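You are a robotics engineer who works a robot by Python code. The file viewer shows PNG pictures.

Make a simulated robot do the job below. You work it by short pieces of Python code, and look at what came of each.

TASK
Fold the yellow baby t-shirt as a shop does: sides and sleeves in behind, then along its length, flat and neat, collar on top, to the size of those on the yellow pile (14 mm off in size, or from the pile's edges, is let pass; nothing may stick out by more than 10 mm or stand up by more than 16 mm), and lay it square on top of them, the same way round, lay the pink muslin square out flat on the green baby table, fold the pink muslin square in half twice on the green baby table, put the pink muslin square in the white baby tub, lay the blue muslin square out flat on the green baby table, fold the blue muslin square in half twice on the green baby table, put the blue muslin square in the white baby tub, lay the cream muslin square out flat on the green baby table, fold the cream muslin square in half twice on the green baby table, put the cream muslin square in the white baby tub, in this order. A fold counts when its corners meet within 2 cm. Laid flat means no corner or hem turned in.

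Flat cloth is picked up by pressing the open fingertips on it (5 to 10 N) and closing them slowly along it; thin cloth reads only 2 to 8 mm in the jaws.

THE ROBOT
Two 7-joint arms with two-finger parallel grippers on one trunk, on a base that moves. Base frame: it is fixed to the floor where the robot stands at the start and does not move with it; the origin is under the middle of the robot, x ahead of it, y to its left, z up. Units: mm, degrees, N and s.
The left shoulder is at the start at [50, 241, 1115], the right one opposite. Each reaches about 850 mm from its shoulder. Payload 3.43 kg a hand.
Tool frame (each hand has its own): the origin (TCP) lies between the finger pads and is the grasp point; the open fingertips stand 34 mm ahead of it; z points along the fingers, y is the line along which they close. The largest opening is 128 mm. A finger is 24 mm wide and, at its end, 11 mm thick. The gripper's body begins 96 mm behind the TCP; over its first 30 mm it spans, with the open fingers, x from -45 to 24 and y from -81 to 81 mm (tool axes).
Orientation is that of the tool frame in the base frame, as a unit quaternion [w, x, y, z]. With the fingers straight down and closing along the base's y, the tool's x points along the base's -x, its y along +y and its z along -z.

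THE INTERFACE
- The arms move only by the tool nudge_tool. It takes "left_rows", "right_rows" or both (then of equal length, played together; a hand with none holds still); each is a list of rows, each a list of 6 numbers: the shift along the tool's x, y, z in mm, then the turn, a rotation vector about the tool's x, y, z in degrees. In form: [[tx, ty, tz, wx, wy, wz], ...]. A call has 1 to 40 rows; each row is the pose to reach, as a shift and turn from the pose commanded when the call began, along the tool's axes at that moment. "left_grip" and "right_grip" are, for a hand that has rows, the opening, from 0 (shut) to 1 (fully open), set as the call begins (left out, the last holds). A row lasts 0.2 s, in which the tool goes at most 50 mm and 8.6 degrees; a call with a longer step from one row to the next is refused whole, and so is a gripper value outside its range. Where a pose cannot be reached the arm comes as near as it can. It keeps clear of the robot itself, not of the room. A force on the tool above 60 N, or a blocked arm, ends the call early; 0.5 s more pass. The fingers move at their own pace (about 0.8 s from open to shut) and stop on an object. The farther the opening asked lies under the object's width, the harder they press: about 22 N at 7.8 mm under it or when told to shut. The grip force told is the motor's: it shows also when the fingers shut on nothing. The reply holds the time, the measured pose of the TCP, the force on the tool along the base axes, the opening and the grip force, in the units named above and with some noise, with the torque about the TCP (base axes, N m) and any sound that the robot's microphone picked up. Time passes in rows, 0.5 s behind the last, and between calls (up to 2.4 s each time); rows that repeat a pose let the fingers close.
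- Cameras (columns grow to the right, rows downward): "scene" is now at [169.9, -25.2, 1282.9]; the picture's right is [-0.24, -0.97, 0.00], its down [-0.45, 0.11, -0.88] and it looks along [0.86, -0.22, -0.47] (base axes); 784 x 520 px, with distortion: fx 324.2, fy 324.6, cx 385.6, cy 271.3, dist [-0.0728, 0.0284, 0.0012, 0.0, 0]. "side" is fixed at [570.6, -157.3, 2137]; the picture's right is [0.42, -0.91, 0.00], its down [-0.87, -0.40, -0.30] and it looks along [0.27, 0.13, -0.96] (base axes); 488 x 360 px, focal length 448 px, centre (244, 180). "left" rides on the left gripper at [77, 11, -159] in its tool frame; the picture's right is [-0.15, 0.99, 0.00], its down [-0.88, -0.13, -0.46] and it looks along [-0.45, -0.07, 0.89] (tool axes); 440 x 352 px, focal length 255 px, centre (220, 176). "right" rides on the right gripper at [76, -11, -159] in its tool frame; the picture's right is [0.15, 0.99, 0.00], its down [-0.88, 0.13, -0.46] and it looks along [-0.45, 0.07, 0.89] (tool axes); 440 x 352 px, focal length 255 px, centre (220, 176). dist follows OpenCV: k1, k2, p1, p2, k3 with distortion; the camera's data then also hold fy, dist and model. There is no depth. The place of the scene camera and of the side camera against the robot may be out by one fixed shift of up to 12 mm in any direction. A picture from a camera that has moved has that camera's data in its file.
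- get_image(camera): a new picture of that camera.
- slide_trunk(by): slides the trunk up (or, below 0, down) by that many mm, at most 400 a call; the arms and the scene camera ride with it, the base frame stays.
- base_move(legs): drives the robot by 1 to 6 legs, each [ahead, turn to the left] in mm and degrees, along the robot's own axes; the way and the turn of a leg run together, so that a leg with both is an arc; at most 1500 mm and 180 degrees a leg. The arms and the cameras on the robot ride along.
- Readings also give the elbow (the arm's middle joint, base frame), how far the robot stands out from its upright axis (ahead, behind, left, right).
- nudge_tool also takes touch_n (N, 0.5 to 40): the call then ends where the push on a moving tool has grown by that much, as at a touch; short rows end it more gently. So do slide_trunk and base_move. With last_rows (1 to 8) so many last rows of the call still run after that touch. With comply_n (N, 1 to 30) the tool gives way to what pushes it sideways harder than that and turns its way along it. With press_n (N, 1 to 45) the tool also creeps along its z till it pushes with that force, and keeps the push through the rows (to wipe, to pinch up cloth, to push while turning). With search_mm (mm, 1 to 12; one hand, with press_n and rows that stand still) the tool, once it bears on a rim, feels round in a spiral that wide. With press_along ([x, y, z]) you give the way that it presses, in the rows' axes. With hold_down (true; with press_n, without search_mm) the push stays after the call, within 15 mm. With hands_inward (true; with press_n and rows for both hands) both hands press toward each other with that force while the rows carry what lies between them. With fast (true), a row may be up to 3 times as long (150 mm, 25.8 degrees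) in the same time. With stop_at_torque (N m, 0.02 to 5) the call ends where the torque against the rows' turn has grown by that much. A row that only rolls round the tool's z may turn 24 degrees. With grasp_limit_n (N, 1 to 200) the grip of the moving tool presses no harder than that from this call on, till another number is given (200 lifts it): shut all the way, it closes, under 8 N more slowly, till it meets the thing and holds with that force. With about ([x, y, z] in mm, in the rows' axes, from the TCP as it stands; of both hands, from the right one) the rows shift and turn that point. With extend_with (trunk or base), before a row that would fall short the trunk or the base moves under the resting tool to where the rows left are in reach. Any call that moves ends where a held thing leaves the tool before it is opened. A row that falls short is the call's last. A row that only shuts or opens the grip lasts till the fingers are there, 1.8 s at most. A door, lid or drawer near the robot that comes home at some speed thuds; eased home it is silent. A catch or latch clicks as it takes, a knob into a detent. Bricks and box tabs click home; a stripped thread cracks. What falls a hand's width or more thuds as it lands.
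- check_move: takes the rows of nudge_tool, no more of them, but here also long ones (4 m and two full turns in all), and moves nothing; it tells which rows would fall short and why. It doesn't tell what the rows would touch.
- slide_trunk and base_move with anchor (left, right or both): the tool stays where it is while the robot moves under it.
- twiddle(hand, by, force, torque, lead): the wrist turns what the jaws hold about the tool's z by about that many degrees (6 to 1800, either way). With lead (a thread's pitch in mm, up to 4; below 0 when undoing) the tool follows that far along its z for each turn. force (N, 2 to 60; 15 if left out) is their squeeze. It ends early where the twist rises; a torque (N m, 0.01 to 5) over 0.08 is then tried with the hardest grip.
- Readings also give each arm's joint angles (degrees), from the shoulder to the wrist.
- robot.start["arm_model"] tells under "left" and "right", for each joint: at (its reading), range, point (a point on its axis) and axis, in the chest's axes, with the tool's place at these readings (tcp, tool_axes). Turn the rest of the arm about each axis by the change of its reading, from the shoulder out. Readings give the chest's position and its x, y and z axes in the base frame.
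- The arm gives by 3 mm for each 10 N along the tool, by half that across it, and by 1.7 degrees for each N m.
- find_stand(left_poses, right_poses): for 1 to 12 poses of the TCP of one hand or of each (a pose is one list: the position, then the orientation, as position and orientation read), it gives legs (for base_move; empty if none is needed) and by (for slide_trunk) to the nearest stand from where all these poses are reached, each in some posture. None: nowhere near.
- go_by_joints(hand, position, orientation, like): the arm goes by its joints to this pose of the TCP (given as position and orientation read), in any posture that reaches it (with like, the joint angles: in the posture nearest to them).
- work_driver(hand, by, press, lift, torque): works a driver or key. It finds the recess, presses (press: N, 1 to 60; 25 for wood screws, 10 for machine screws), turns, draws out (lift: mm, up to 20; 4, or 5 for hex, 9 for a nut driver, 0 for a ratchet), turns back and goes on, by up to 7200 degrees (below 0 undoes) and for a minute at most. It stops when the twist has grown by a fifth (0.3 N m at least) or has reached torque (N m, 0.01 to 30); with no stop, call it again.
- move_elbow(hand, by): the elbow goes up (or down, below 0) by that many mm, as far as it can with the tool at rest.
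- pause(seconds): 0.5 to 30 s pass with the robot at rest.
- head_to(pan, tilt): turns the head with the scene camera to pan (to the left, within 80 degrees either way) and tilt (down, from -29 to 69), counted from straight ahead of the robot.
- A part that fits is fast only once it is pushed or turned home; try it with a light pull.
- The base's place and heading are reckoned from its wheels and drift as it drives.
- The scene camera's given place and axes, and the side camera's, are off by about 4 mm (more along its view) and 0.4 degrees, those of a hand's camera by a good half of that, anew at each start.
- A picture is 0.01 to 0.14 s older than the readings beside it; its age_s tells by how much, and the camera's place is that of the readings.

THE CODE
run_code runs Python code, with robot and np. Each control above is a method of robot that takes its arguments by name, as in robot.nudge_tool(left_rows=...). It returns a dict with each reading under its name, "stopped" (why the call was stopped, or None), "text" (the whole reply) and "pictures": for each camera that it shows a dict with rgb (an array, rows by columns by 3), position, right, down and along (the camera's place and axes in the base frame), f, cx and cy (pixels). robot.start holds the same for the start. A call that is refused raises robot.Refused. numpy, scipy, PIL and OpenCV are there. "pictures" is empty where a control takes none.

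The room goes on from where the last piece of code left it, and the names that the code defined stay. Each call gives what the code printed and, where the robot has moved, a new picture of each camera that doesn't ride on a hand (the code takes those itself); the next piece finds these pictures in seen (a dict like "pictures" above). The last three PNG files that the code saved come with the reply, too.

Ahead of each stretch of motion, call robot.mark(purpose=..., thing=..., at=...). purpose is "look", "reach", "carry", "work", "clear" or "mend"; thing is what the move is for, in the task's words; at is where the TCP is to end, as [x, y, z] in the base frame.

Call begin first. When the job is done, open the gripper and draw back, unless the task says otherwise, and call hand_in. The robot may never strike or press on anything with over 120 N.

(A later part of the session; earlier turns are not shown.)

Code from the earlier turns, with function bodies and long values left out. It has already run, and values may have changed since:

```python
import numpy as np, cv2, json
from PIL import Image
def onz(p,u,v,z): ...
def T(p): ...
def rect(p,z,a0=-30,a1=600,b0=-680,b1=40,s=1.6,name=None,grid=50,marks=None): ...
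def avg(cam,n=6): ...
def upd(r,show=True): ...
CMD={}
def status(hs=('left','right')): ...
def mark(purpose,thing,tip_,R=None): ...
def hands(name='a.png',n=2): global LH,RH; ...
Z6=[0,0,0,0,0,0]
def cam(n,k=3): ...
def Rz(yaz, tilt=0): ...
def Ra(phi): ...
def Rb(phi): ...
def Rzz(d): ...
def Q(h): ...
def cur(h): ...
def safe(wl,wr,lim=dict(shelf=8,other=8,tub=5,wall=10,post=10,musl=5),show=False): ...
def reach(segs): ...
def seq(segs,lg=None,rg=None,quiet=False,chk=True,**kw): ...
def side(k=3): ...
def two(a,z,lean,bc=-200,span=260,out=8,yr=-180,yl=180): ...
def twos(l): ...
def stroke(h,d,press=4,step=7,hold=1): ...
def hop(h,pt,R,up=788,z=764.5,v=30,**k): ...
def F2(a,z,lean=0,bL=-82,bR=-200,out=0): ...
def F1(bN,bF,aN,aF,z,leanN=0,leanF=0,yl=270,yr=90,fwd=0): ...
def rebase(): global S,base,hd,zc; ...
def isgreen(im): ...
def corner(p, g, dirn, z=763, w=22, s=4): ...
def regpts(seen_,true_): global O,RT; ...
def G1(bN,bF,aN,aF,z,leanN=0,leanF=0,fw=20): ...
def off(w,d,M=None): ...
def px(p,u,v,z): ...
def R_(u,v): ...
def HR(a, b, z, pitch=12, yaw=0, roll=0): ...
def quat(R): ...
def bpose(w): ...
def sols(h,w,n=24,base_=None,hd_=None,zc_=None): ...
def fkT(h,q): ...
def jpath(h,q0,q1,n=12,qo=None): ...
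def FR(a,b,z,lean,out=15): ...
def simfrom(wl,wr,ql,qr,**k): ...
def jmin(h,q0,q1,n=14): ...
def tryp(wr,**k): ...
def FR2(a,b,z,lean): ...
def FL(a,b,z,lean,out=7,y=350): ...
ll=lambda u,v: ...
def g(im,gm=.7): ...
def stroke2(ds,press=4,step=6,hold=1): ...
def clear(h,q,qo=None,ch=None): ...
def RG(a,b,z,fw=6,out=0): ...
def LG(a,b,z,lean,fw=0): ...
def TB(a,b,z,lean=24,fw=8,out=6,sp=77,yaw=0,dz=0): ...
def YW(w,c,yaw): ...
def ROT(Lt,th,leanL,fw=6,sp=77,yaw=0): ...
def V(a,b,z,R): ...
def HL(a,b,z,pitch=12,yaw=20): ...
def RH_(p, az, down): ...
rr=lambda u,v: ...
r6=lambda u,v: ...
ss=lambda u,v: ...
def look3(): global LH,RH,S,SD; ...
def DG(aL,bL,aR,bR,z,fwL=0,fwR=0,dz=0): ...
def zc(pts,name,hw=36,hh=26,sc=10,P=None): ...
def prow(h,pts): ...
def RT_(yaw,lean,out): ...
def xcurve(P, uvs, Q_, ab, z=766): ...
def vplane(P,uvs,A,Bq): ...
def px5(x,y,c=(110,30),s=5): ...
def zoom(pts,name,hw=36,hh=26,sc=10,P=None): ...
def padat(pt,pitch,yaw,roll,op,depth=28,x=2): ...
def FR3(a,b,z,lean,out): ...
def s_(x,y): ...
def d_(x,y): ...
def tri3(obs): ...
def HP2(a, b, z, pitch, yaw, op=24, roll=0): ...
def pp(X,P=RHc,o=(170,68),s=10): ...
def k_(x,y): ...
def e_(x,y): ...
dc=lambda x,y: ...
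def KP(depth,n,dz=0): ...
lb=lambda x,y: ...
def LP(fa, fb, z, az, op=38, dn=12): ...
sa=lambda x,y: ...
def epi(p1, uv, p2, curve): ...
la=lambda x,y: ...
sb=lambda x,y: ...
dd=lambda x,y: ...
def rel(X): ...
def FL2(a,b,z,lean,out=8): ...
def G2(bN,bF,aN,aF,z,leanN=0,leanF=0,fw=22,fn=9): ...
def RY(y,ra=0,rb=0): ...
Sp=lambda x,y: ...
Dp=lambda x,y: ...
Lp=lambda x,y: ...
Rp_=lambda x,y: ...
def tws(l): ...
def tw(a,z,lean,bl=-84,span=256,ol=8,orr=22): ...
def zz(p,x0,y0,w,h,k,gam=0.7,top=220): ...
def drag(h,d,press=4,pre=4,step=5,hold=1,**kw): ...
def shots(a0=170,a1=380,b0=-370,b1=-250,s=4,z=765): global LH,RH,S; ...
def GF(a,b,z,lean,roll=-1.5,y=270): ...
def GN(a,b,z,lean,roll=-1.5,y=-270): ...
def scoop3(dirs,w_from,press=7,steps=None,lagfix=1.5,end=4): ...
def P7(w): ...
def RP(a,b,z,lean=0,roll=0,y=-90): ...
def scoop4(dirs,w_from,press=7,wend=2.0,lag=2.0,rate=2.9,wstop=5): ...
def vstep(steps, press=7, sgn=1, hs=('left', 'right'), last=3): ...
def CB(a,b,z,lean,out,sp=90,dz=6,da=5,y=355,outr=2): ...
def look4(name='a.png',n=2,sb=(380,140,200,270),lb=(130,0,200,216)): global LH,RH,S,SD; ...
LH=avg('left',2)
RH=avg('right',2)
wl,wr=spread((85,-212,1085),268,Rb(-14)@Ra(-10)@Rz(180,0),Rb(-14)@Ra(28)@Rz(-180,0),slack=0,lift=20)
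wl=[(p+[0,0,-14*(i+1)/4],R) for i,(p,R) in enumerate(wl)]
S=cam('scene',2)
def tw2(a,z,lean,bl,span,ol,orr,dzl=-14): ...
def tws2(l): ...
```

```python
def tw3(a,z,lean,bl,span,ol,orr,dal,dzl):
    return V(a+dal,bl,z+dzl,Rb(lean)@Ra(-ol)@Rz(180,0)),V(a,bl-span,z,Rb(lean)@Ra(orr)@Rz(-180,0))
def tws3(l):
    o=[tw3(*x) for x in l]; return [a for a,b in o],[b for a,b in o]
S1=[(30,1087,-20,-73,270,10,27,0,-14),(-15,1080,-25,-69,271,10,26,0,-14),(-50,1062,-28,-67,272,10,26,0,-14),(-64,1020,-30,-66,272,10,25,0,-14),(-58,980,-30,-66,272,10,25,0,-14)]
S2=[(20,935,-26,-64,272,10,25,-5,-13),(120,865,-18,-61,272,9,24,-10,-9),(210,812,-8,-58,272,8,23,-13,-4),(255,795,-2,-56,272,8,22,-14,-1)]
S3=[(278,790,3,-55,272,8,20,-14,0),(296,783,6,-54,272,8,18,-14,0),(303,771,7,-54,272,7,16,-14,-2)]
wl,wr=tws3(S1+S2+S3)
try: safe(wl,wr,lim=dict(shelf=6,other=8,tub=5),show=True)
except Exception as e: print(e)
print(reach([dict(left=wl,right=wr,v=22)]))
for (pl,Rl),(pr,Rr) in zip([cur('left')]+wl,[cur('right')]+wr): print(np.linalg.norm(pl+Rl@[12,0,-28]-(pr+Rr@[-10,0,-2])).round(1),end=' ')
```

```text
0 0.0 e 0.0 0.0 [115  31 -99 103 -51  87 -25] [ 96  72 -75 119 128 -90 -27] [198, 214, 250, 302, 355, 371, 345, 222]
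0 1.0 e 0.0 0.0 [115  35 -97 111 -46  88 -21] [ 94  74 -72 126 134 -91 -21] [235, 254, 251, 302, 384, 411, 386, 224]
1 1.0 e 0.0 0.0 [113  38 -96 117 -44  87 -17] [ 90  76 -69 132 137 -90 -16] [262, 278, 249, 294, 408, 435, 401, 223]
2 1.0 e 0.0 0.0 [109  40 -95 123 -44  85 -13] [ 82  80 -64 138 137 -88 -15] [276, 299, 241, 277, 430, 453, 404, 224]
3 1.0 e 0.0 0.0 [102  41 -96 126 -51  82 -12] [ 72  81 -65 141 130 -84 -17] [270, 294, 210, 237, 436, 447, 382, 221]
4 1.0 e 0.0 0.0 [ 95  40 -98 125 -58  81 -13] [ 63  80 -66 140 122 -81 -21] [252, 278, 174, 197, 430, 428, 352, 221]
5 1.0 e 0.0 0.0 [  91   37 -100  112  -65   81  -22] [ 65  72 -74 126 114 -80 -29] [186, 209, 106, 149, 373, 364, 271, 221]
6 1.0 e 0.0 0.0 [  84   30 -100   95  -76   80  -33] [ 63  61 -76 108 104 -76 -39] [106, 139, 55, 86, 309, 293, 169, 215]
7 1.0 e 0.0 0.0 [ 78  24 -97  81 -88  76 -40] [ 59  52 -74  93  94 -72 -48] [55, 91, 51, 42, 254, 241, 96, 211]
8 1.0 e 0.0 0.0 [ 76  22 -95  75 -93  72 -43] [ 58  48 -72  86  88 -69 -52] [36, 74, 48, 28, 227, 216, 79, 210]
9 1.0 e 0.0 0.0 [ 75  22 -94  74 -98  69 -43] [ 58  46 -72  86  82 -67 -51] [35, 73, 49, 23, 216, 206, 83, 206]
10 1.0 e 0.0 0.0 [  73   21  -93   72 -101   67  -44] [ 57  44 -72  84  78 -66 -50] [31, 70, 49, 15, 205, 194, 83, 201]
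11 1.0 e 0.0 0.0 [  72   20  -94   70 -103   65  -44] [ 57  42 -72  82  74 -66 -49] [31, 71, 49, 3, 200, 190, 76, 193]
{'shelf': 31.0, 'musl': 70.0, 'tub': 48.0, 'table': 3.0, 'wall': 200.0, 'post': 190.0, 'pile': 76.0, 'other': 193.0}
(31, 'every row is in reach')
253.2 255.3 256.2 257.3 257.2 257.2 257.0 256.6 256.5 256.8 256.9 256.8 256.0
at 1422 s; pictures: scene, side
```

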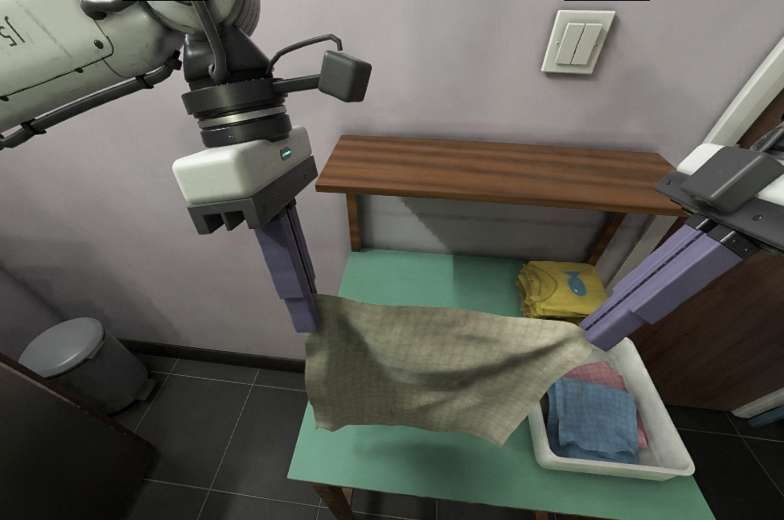

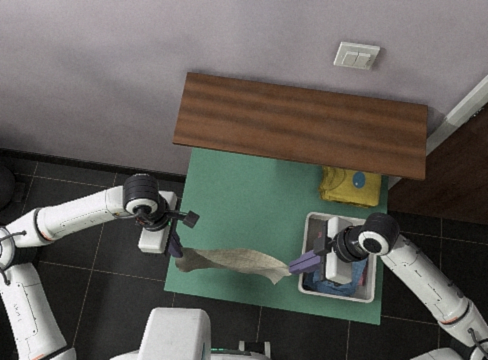

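```python
mark('work','cream muslin square',(303,-326,771),Rb(7)@Ra(16)@Rz(-180,0))
w1=tws3(S1); w2=tws3(S2)
seq([dict(left=w1[0],right=w1[1],v=16),dict(left=w2[0],right=w2[1],v=20)])
S=cam('scene',3); SD=side(3)
Image.fromarray(np.hstack([rect(p,764,-40,360,-400,20,2.1,grid=20) for p in (S,SD)])).save('a.png')
```

```text
t 1429.9 rows 36
left tip [241.9 -55.5 794.7] z [-0.03, -0.13, -0.99] w 1.8 gf 22.5 F [-0.1 -0.6  2. ] q [74.0, 22.0, -92.0, 75.0, -96.0, 74.0, -44.0] el [  41.  186. 1125.]
right tip [ 255.4 -328.6  795.6] z [-0.03, 0.38, -0.93] w 1.6 gf 22.5 F [-2.2 -1.  -0.9] q [76.0, 49.0, -99.0, 86.0, 102.0, -57.0, -53.0] el [  54. -617. 1151.]
at 1430 s; pictures: scene, side, a.png
```

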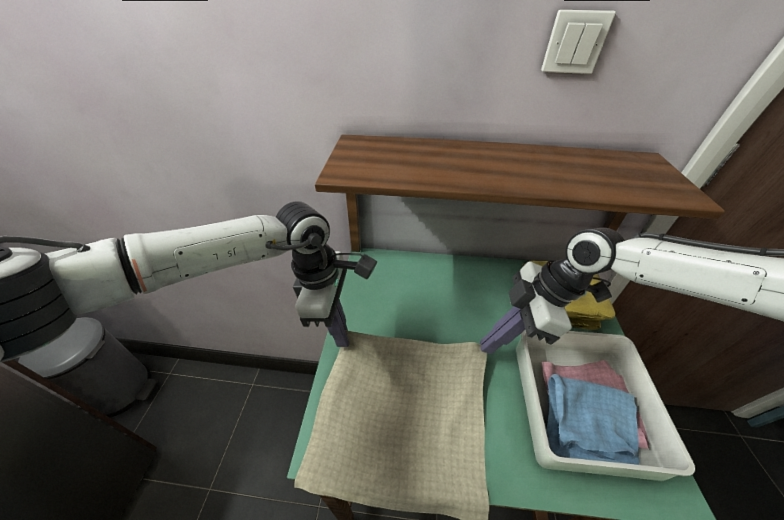

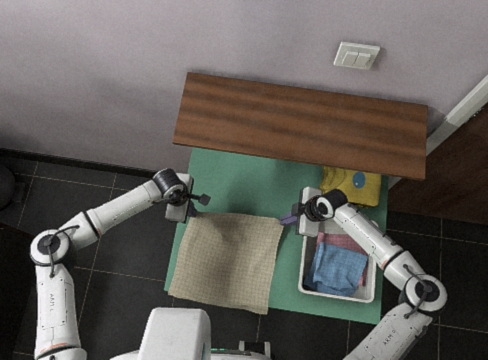

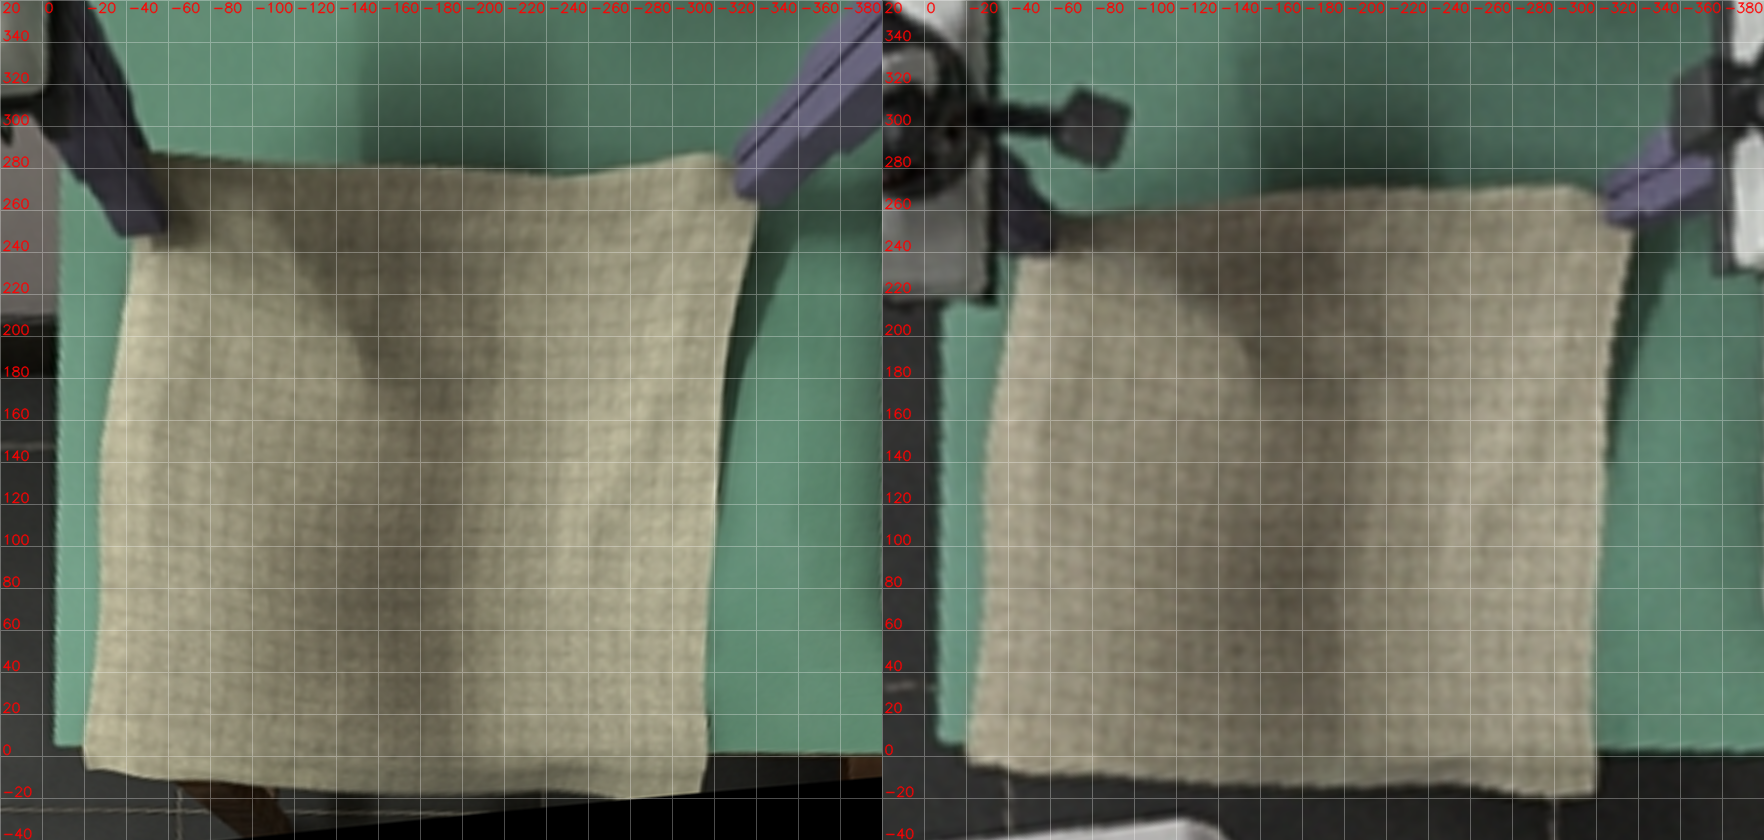

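```python
S3=[(280,790,2,-56,272,8,20,-19,0),(298,782,5,-56,272,8,18,-23,0),(305,771,6,-56,272,7,16,-25,-2)]
w3=tws3(S3)
seq([dict(left=w3[0],right=w3[1],v=12)],quiet=True)
mark('clear','cream muslin square',(310,-335,815),Rb(10)@Ra(16)@Rz(-180,0))
w4=tws3([(305,771,6,-56,272,7,16,-25,-2)])
seq([dict(left=w4[0],right=w4[1],v=12,hold=1)],lg=16,rg=16,quiet=True)
w5=tws3([(317,771.5,9,-55,275,7,15,-21,-2.5),(328,778,11,-54,278,7,15,-16,-5),(318,812,11,-52,282,9,16,-8,0)])
safe(w5[0],w5[1],lim=dict(shelf=6,other=8,tub=5))
seq([dict(left=w5[0],right=w5[1],v=9)])
S=cam('scene',3); SD=side(3)
Image.fromarray(np.hstack([rect(p,764,-20,380,-400,20,2.1,grid=20) for p in (S,SD)])).save('a.png')
hands('b.png')
```

```text
{'shelf': 23.0, 'musl': 63.0, 'tub': 47.0, 'table': 2.0, 'wall': 184.0, 'post': 176.0, 'pile': 74.0, 'other': 193.0}
t 1435.7 rows 10
left tip [310.8 -51.8 812.3] z [0.2, -0.15, -0.97] w 15.8 gf 0.1 F [-0.6 -0.7  2.2] q [76.0, 22.0, -93.0, 74.0, -102.0, 65.0, -44.0] el [  42.  188. 1136.]
right tip [ 318.  -334.2  812.1] z [0.18, 0.28, -0.94] w 15.6 gf 0.1 F [-0.2 -1.2 -1.1] q [80.0, 46.0, -101.0, 87.0, 87.0, -52.0, -45.0] el [  65. -607. 1165.]
at 1436 s; pictures: scene, side, a.png, b.png
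```

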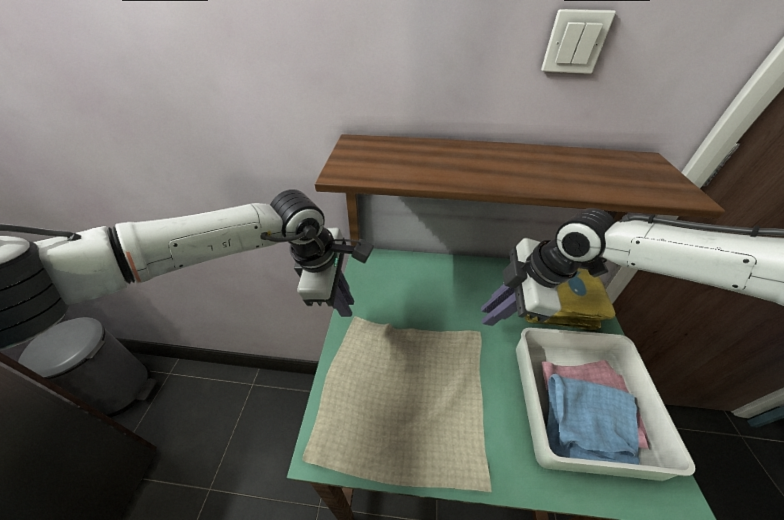

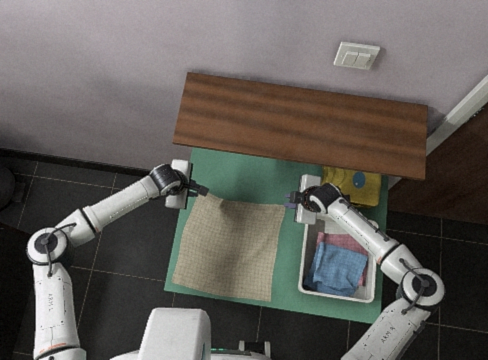

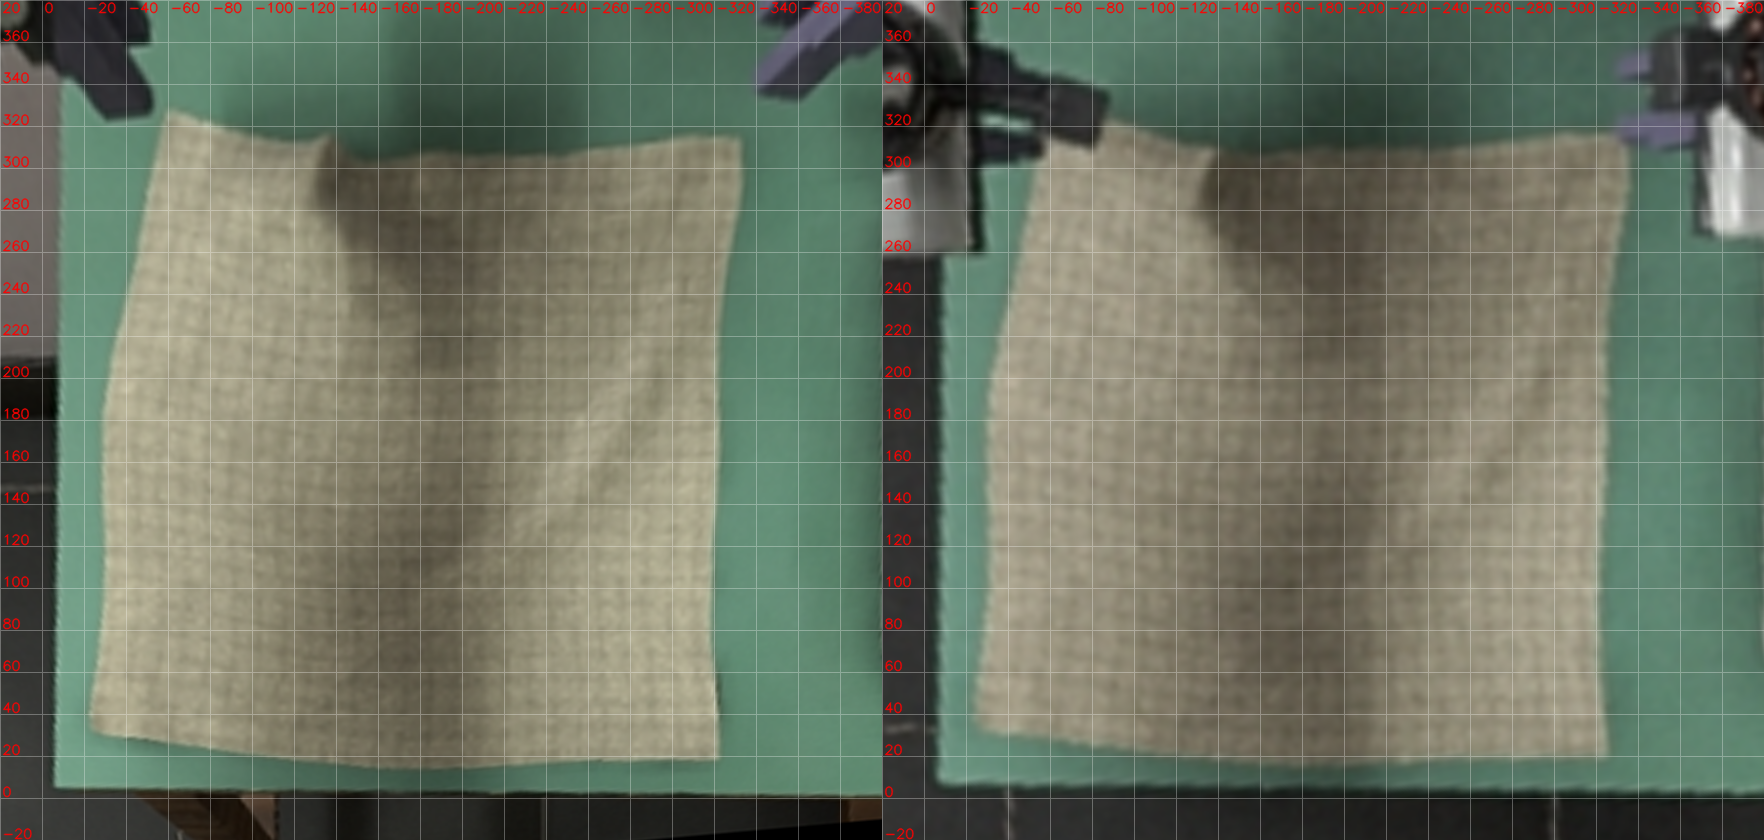

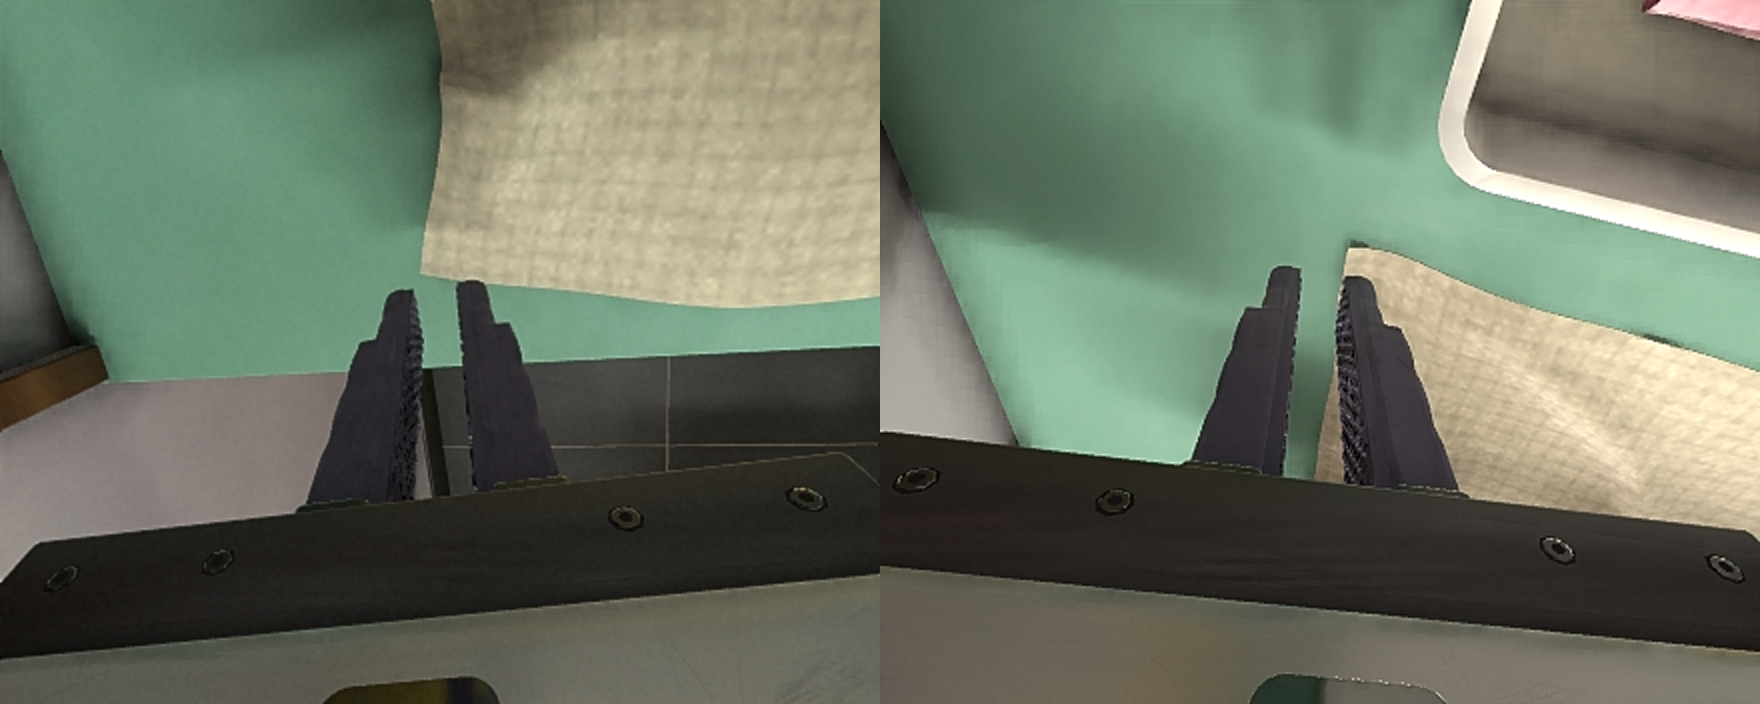

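```python
Image.fromarray(np.hstack([zz(S,340,305,150,70,8,1.0,255),zz(SD,190,185,100,70,8,1.0,255)])).save('a.png')
print('FL',T(onz(LH,210.5,136.5,763.5)).round(1),'FR',T(onz(RH,235,124,764)).round(1))
print('wave',epi(S,(389,324),LH,[(216,0),(219,25),(220,45),(221,70),(217,100)]))
```

```text
FL [331.1 -56.8 763.5] FR [ 315.2 -333.1  764. ]
wave (array([ 307.1, -137.4,  774.2]), 0.1)
at 1436 s; pictures: a.png
```

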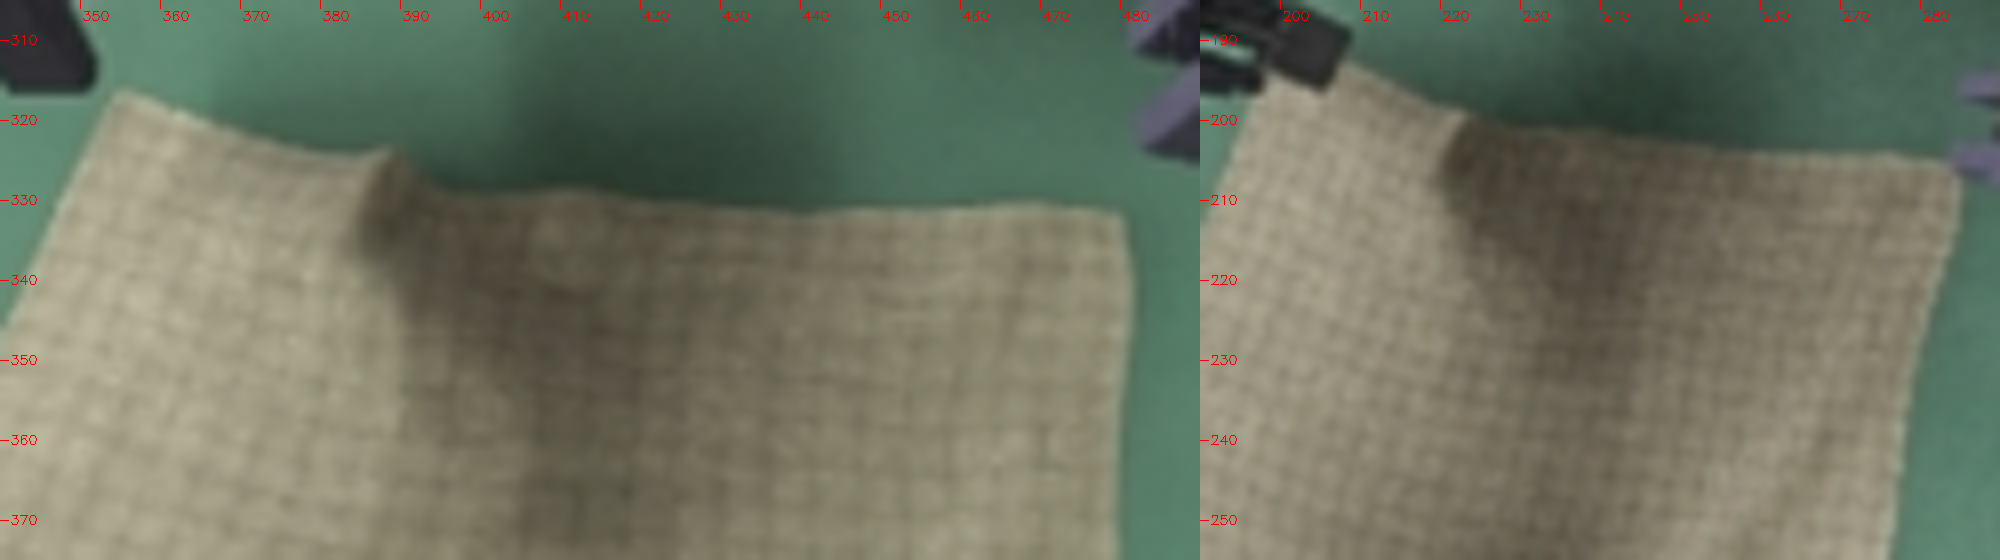

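```python
mark('work','cream muslin square',(314,-50,767),Rb(11)@Ra(-3)@Rz(180,0))
RLp=Rb(11)@Ra(-2)@Rz(180,0)
seq([dict(left=[V(319,-67,785,RLp),V(321,-70,769,RLp)],v=13)],quiet=True)
drag('left',(-7,21),press=4,pre=3,step=5)
mark('clear','cream muslin square',(300,-52,800),RLp)
seq([dict(left=[V(312,-49,780,RLp),V(300,-48,805,Rb(12)@Ra(-8)@Rz(195,0))],v=13)],lg=30)
S=cam('scene',3); SD=side(3)
Image.fromarray(np.hstack([rect(p,764,-20,380,-400,20,2.1,grid=20) for p in (S,SD)])).save('a.png')
```

```text
t 1439.3
left tip [314.6 -47.9 764.8] z [0.19, -0.03, -0.98] w 15.8 gf 0.1 F [-0.9  0.2  1.9] q [74.0, 16.0, -97.0, 66.0, -107.0, 64.0, -41.0] el [  51.  154. 1119.]
t 1440.9 rows 6
left tip [300.1 -48.9 805. ] z [0.21, -0.14, -0.97] w 29.8 gf 0.1 F [0.2 0.  0.8] q [75.0, 24.0, -93.0, 78.0, -106.0, 65.0, -26.0] el [  36.  196. 1130.]
at 1441 s; pictures: scene, side, a.png
```

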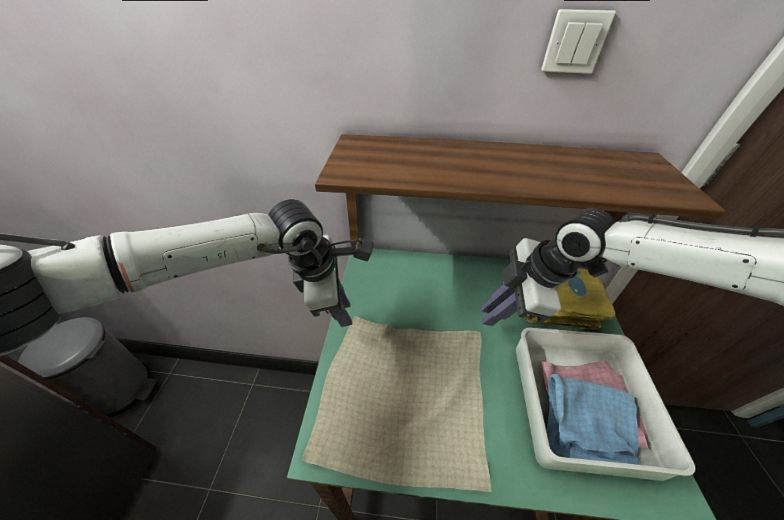

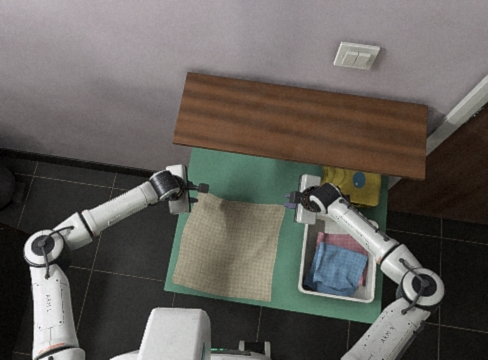

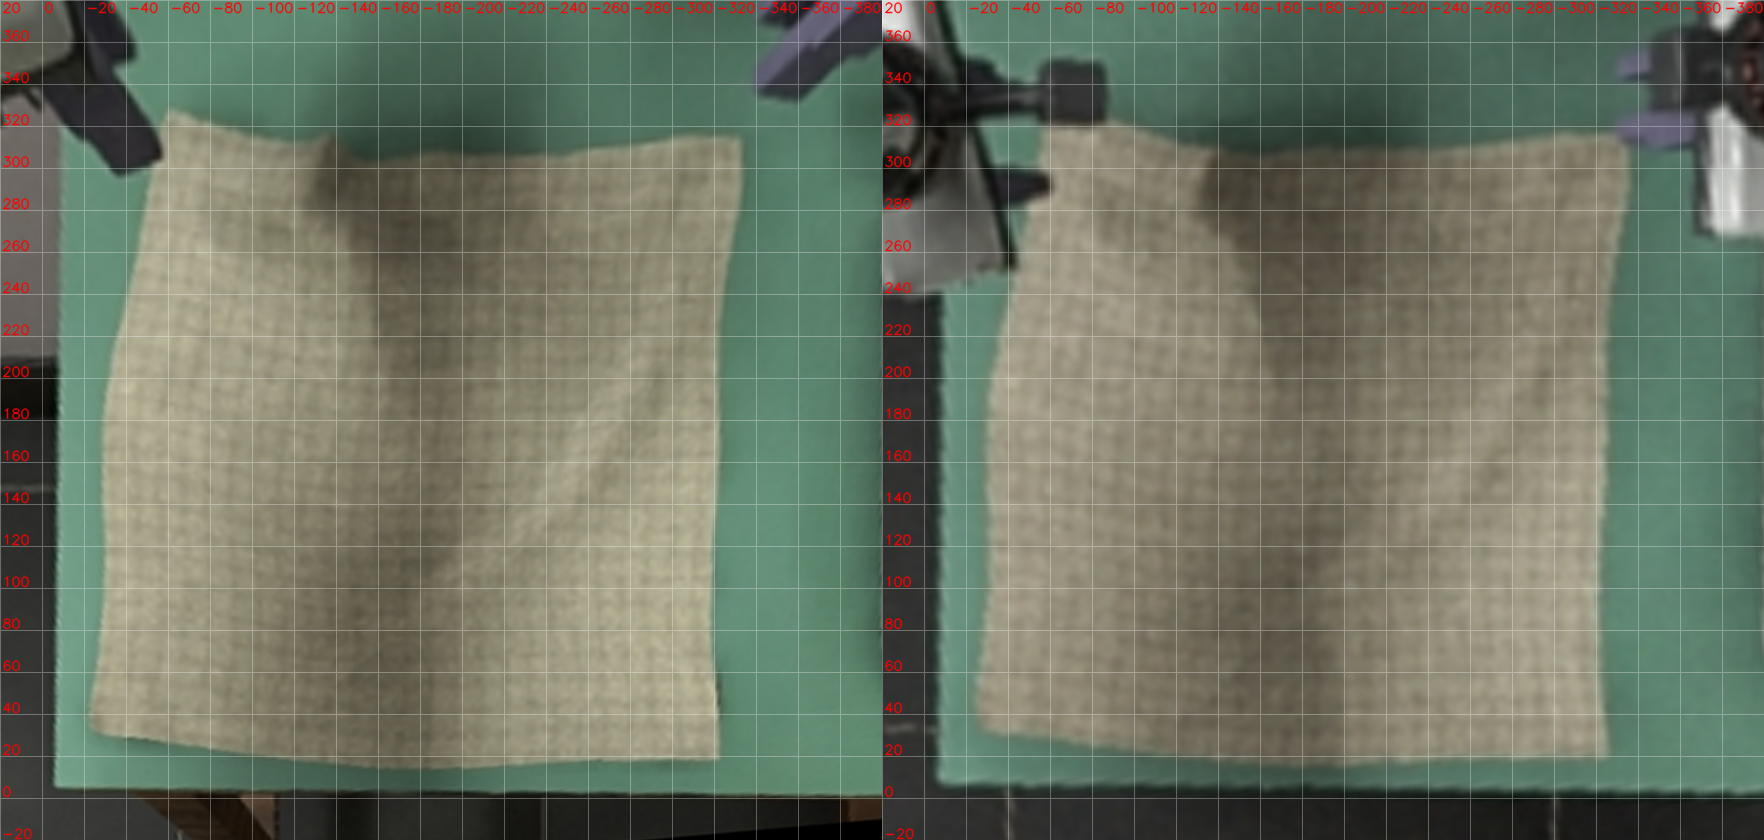

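```python
mark('mend','cream muslin square',(317,-50,765),RLp)
seq([dict(left=[V(318,-66,785,RLp),V(324,-70,766.5,RLp)],v=13)],quiet=True,lg=20)
upd(robot.nudge_tool(left_rows=[Z6]*4,press_n=6)); CMD['left']=None; status(['left'])
drag('left',(-7,21),press=6,pre=0,step=5)
S=cam('scene',3); SD=side(3)
Image.fromarray(np.hstack([rect(p,764,-20,380,-400,20,2.1,grid=20) for p in (S,SD)])).save('a.png')
```

```text
left tip [324.5 -70.3 765.6] z [0.19, -0.03, -0.98] w 19.8 gf 0.3 F [-1.2  0.9  4.8] q [74.0, 11.0, -96.0, 60.0, -107.0, 65.0, -42.0] el [  57.  130. 1117.]
t 1445.4
left tip [318.9 -52.1 765.6] z [0.2, -0.04, -0.98] w 19.2 gf 0.1 F [-0.2 -2.7  5.6] q [74.0, 15.0, -97.0, 65.0, -108.0, 64.0, -42.0] el [  52.  151. 1118.]
at 1445 s; pictures: scene, side, a.png
```

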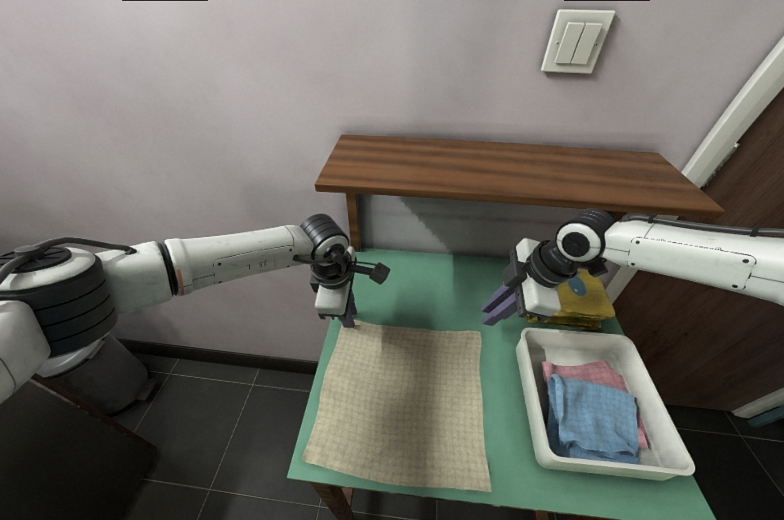

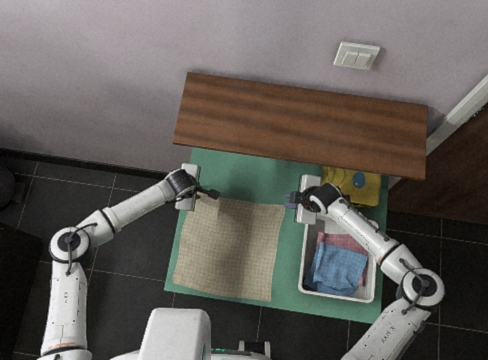

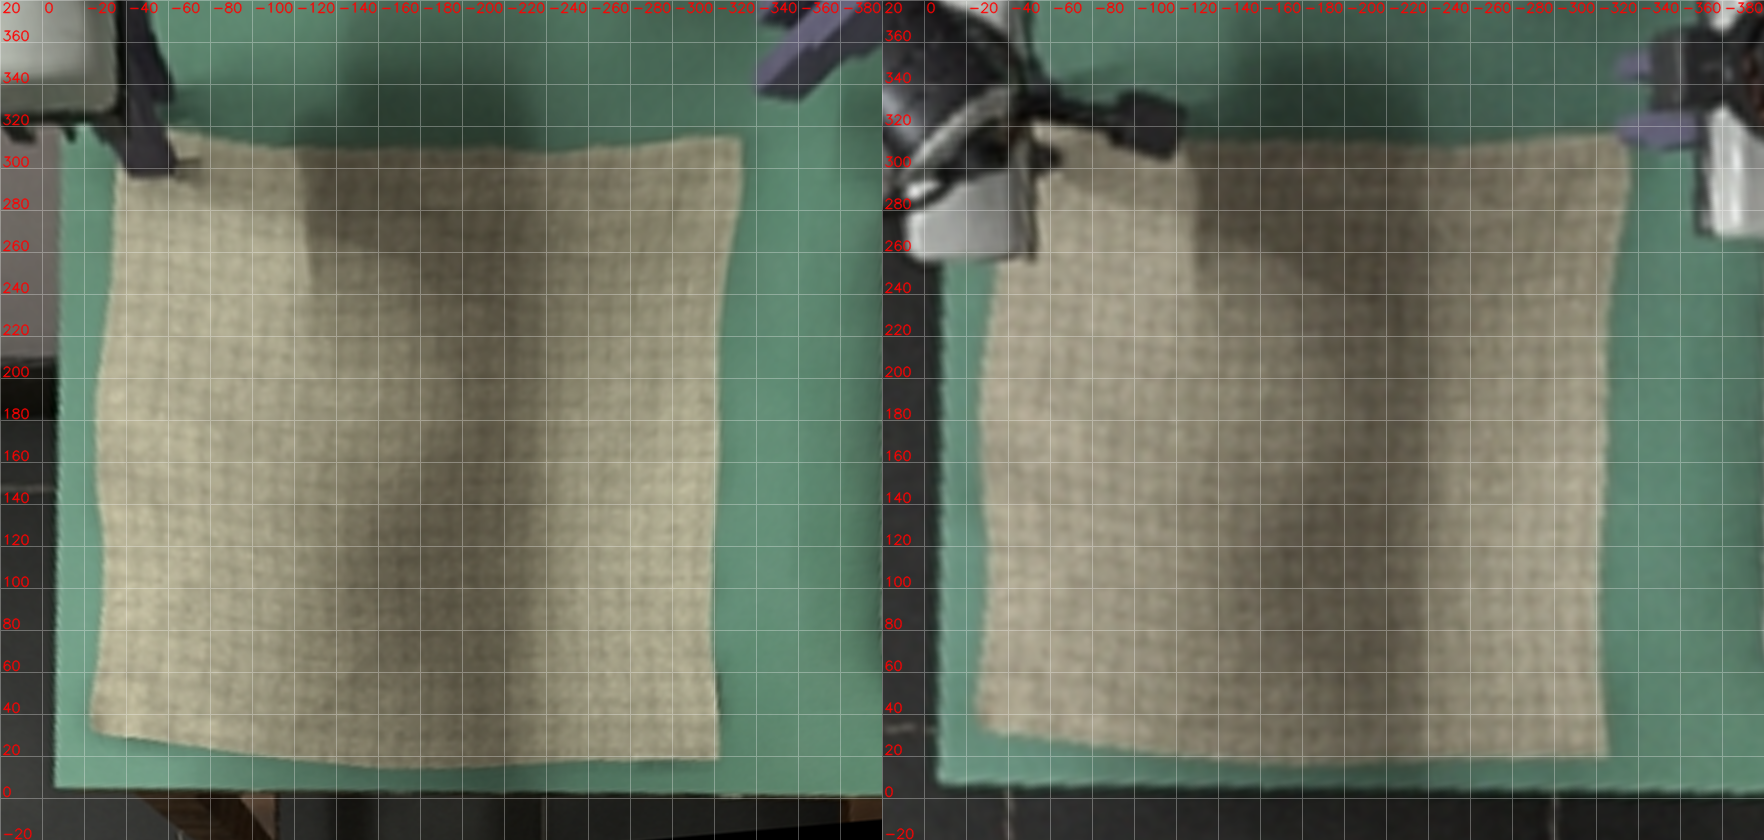

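```python
def DL(a,b,z,yaw,lam=12,roll=-1): return V(a,b,z,Rzz(yaw)@Rb(roll)@Ra(-lam)@Rz(180,0))
def DR(a,b,z,yaw,lam=9,roll=-1): return V(a,b,z,Rzz(yaw)@Rb(roll)@Ra(lam)@Rz(-180,0))
wl=[V(317,-51,782,RLp),DL(312,-48,805,25,10,5),DL(313,-48,800,44,13)]
wr=[cur('right'),DR(312,-328,810,-25,13,5),DR(308,-323,800,-47,10)]
try: safe(wl+[DL(320,-51,766,44,13)],wr+[DR(310.5,-320,766,-47,10)],lim=dict(shelf=6,other=8,tub=5),show=True)
except Exception as e: print(e)
print(reach([dict(left=wl+[DL(320,-51,766,44,13)],right=wr+[DR(310.5,-320,766,-47,10)],v=15)]))
```

```text
0 0.0 e 0.0 0.0 [  73   15  -96   65 -108   65  -42] [ 64  46 -77  87  76 -64 -47] [27, 67, 47, 0, 194, 171, 82, 178]
0 1.0 e 0.0 0.0 [  75   16  -96   67 -107   66  -41] [ 61  46 -73  87  74 -66 -47] [27, 67, 47, 16, 194, 172, 82, 180]
1 1.0 e 0.0 0.0 [  76   20  -93   69 -100   67  -21] [ 66  42 -79  87  71 -70 -15] [6, 68, 57, 39, 193, 168, 82, 177]
2 1.0 e 0.0 0.0 [ 75  21 -91  68 -99  65  -5] [ 68  39 -82  83  73 -72   8] [2, 58, 52, 35, 179, 156, 86, 184]
3 1.0 e 0.0 0.0 [  71   18  -91   61 -100   63   -8] [ 63  36 -79  79  70 -70   6] [21, 62, 56, 1, 172, 149, 64, 178]
{'shelf': 0.0, 'musl': 58.0, 'tub': 47.0, 'table': 0.0, 'wall': 172.0, 'post': 149.0, 'pile': 64.0, 'other': 173.0}
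0 0.0 e 0.0 0.0 [  73   15  -96   65 -108   65  -42] [ 64  46 -77  87  76 -64 -47] [27, 67, 47, 0, 194, 171, 82, 178]
0 1.0 e 0.0 0.0 [  75   16  -96   67 -107   66  -41] [ 61  46 -73  87  74 -66 -47] [27, 67, 47, 16, 194, 172, 82, 180]
1 1.0 e 0.0 0.0 [  76   20  -93   69 -100   67  -21] [ 66  42 -79  87  71 -70 -15] [6, 68, 57, 39, 193, 168, 82, 177]
2 1.0 e 0.0 0.0 [ 75  21 -91  68 -99  65  -5] [ 68  39 -82  83  73 -72   8] [2, 58, 52, 35, 179, 156, 86, 184]
3 1.0 e 0.0 0.0 [  71   18  -91   61 -100   63   -8] [ 63  36 -79  79  70 -70   6] [21, 62, 56, 1, 172, 149, 64, 178]
{'shelf': 0.0, 'musl': 58.0, 'tub': 47.0, 'table': 0.0, 'wall': 172.0, 'post': 149.0, 'pile': 64.0, 'other': 173.0}
clearance ['shelf']
(13, 'every row is in reach')
at 1445 s; pictures: scene, side
```

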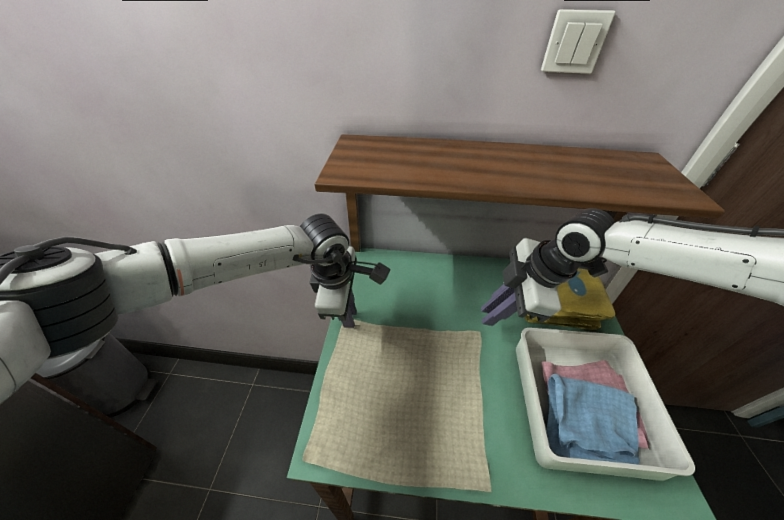

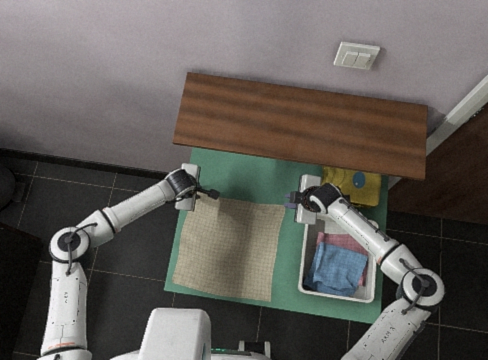

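```python
for lam in (13,17,21):
  for yaw in (44,36):
    wl=[V(316,-51,780,RLp),DL(310,-48,790,yaw/2,lam*.7,6),DL(312,-49,788,yaw,lam),DL(320,-51,767,yaw,lam)]
    wr=[cur('right'),DR(312,-328,802,-25,13,5),DR(308,-323,790,-47,10),DR(310.5,-320,766,-47,10)]
    print(lam,yaw,end=' ')
    try: safe(wl,wr,lim=dict(shelf=-100))
    except Exception as e: print(e)
```

```text
13 44 {'shelf': 13.0, 'musl': 59.0, 'tub': 47.0, 'table': 0.0, 'wall': 172.0, 'post': 149.0, 'pile': 64.0, 'other': 170.0}
13 36 {'shelf': 14.0, 'musl': 59.0, 'tub': 47.0, 'table': 0.0, 'wall': 175.0, 'post': 154.0, 'pile': 64.0, 'other': 172.0}
17 44 {'shelf': 11.0, 'musl': 59.0, 'tub': 47.0, 'table': 0.0, 'wall': 182.0, 'post': 158.0, 'pile': 64.0, 'other': 176.0}
17 36 {'shelf': 11.0, 'musl': 59.0, 'tub': 47.0, 'table': 0.0, 'wall': 184.0, 'post': 160.0, 'pile': 64.0, 'other': 177.0}
21 44 {'shelf': 12.0, 'musl': 59.0, 'tub': 47.0, 'table': 0.0, 'wall': 192.0, 'post': 167.0, 'pile': 64.0, 'other': 178.0}
21 36 {'shelf': 11.0, 'musl': 59.0, 'tub': 47.0, 'table': 0.0, 'wall': 192.0, 'post': 168.0, 'pile': 64.0, 'other': 178.0}
at 1445 s; pictures: none, as the robot has not moved
```

```python
mark('reach','cream muslin square',(310,-320,766),DR(0,0,0,-47,10)[1])
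wl=[V(316,-51,778,RLp),DL(310,-48,787,22,10,6),DL(311,-49,787,44,15)]
wr=[cur('right'),DR(312,-328,802,-25,13,5),DR(308,-323,790,-47,10)]
safe(wl,wr,lim=dict(shelf=6,other=8,tub=5))
seq([dict(left=wl,right=wr,v=15)],lg=32,rg=32)
RH=avg('right',6); LH=avg('left',6); S=cam('scene',4); SD=side(3)
Image.fromarray(np.hstack([rect(LH,763.5,270,360,-100,-10,8,grid=10),rect(RH,763.5,270,360,-370,-280,8,grid=10)])).save('a.png')
Image.fromarray(np.hstack([rect(p,764,-20,380,-400,20,2.1,grid=20) for p in (S,SD)])).save('b.png')
```

```text
{'shelf': 14.0, 'musl': 59.0, 'tub': 47.0, 'table': 0.0, 'wall': 186.0, 'post': 162.0, 'pile': 81.0, 'other': 172.0}
t 1448.1 rows 11
left tip [310.5 -46.8 785.9] z [0.16, -0.19, -0.97] w 32.2 gf 0.0 F [-0.3 -0.   1.4] q [71.0, 22.0, -89.0, 69.0, -102.0, 64.0, -5.0] el [  35.  186. 1113.]
right tip [ 307.5 -322.9  790.1] z [0.11, 0.13, -0.99] w 31.6 gf 0.1 F [-2.   0.3  0.4] q [79.0, 38.0, -102.0, 82.0, 83.0, -61.0, 9.0] el [  88. -568. 1158.]
at 1448 s; pictures: scene, side, a.png, b.png
```

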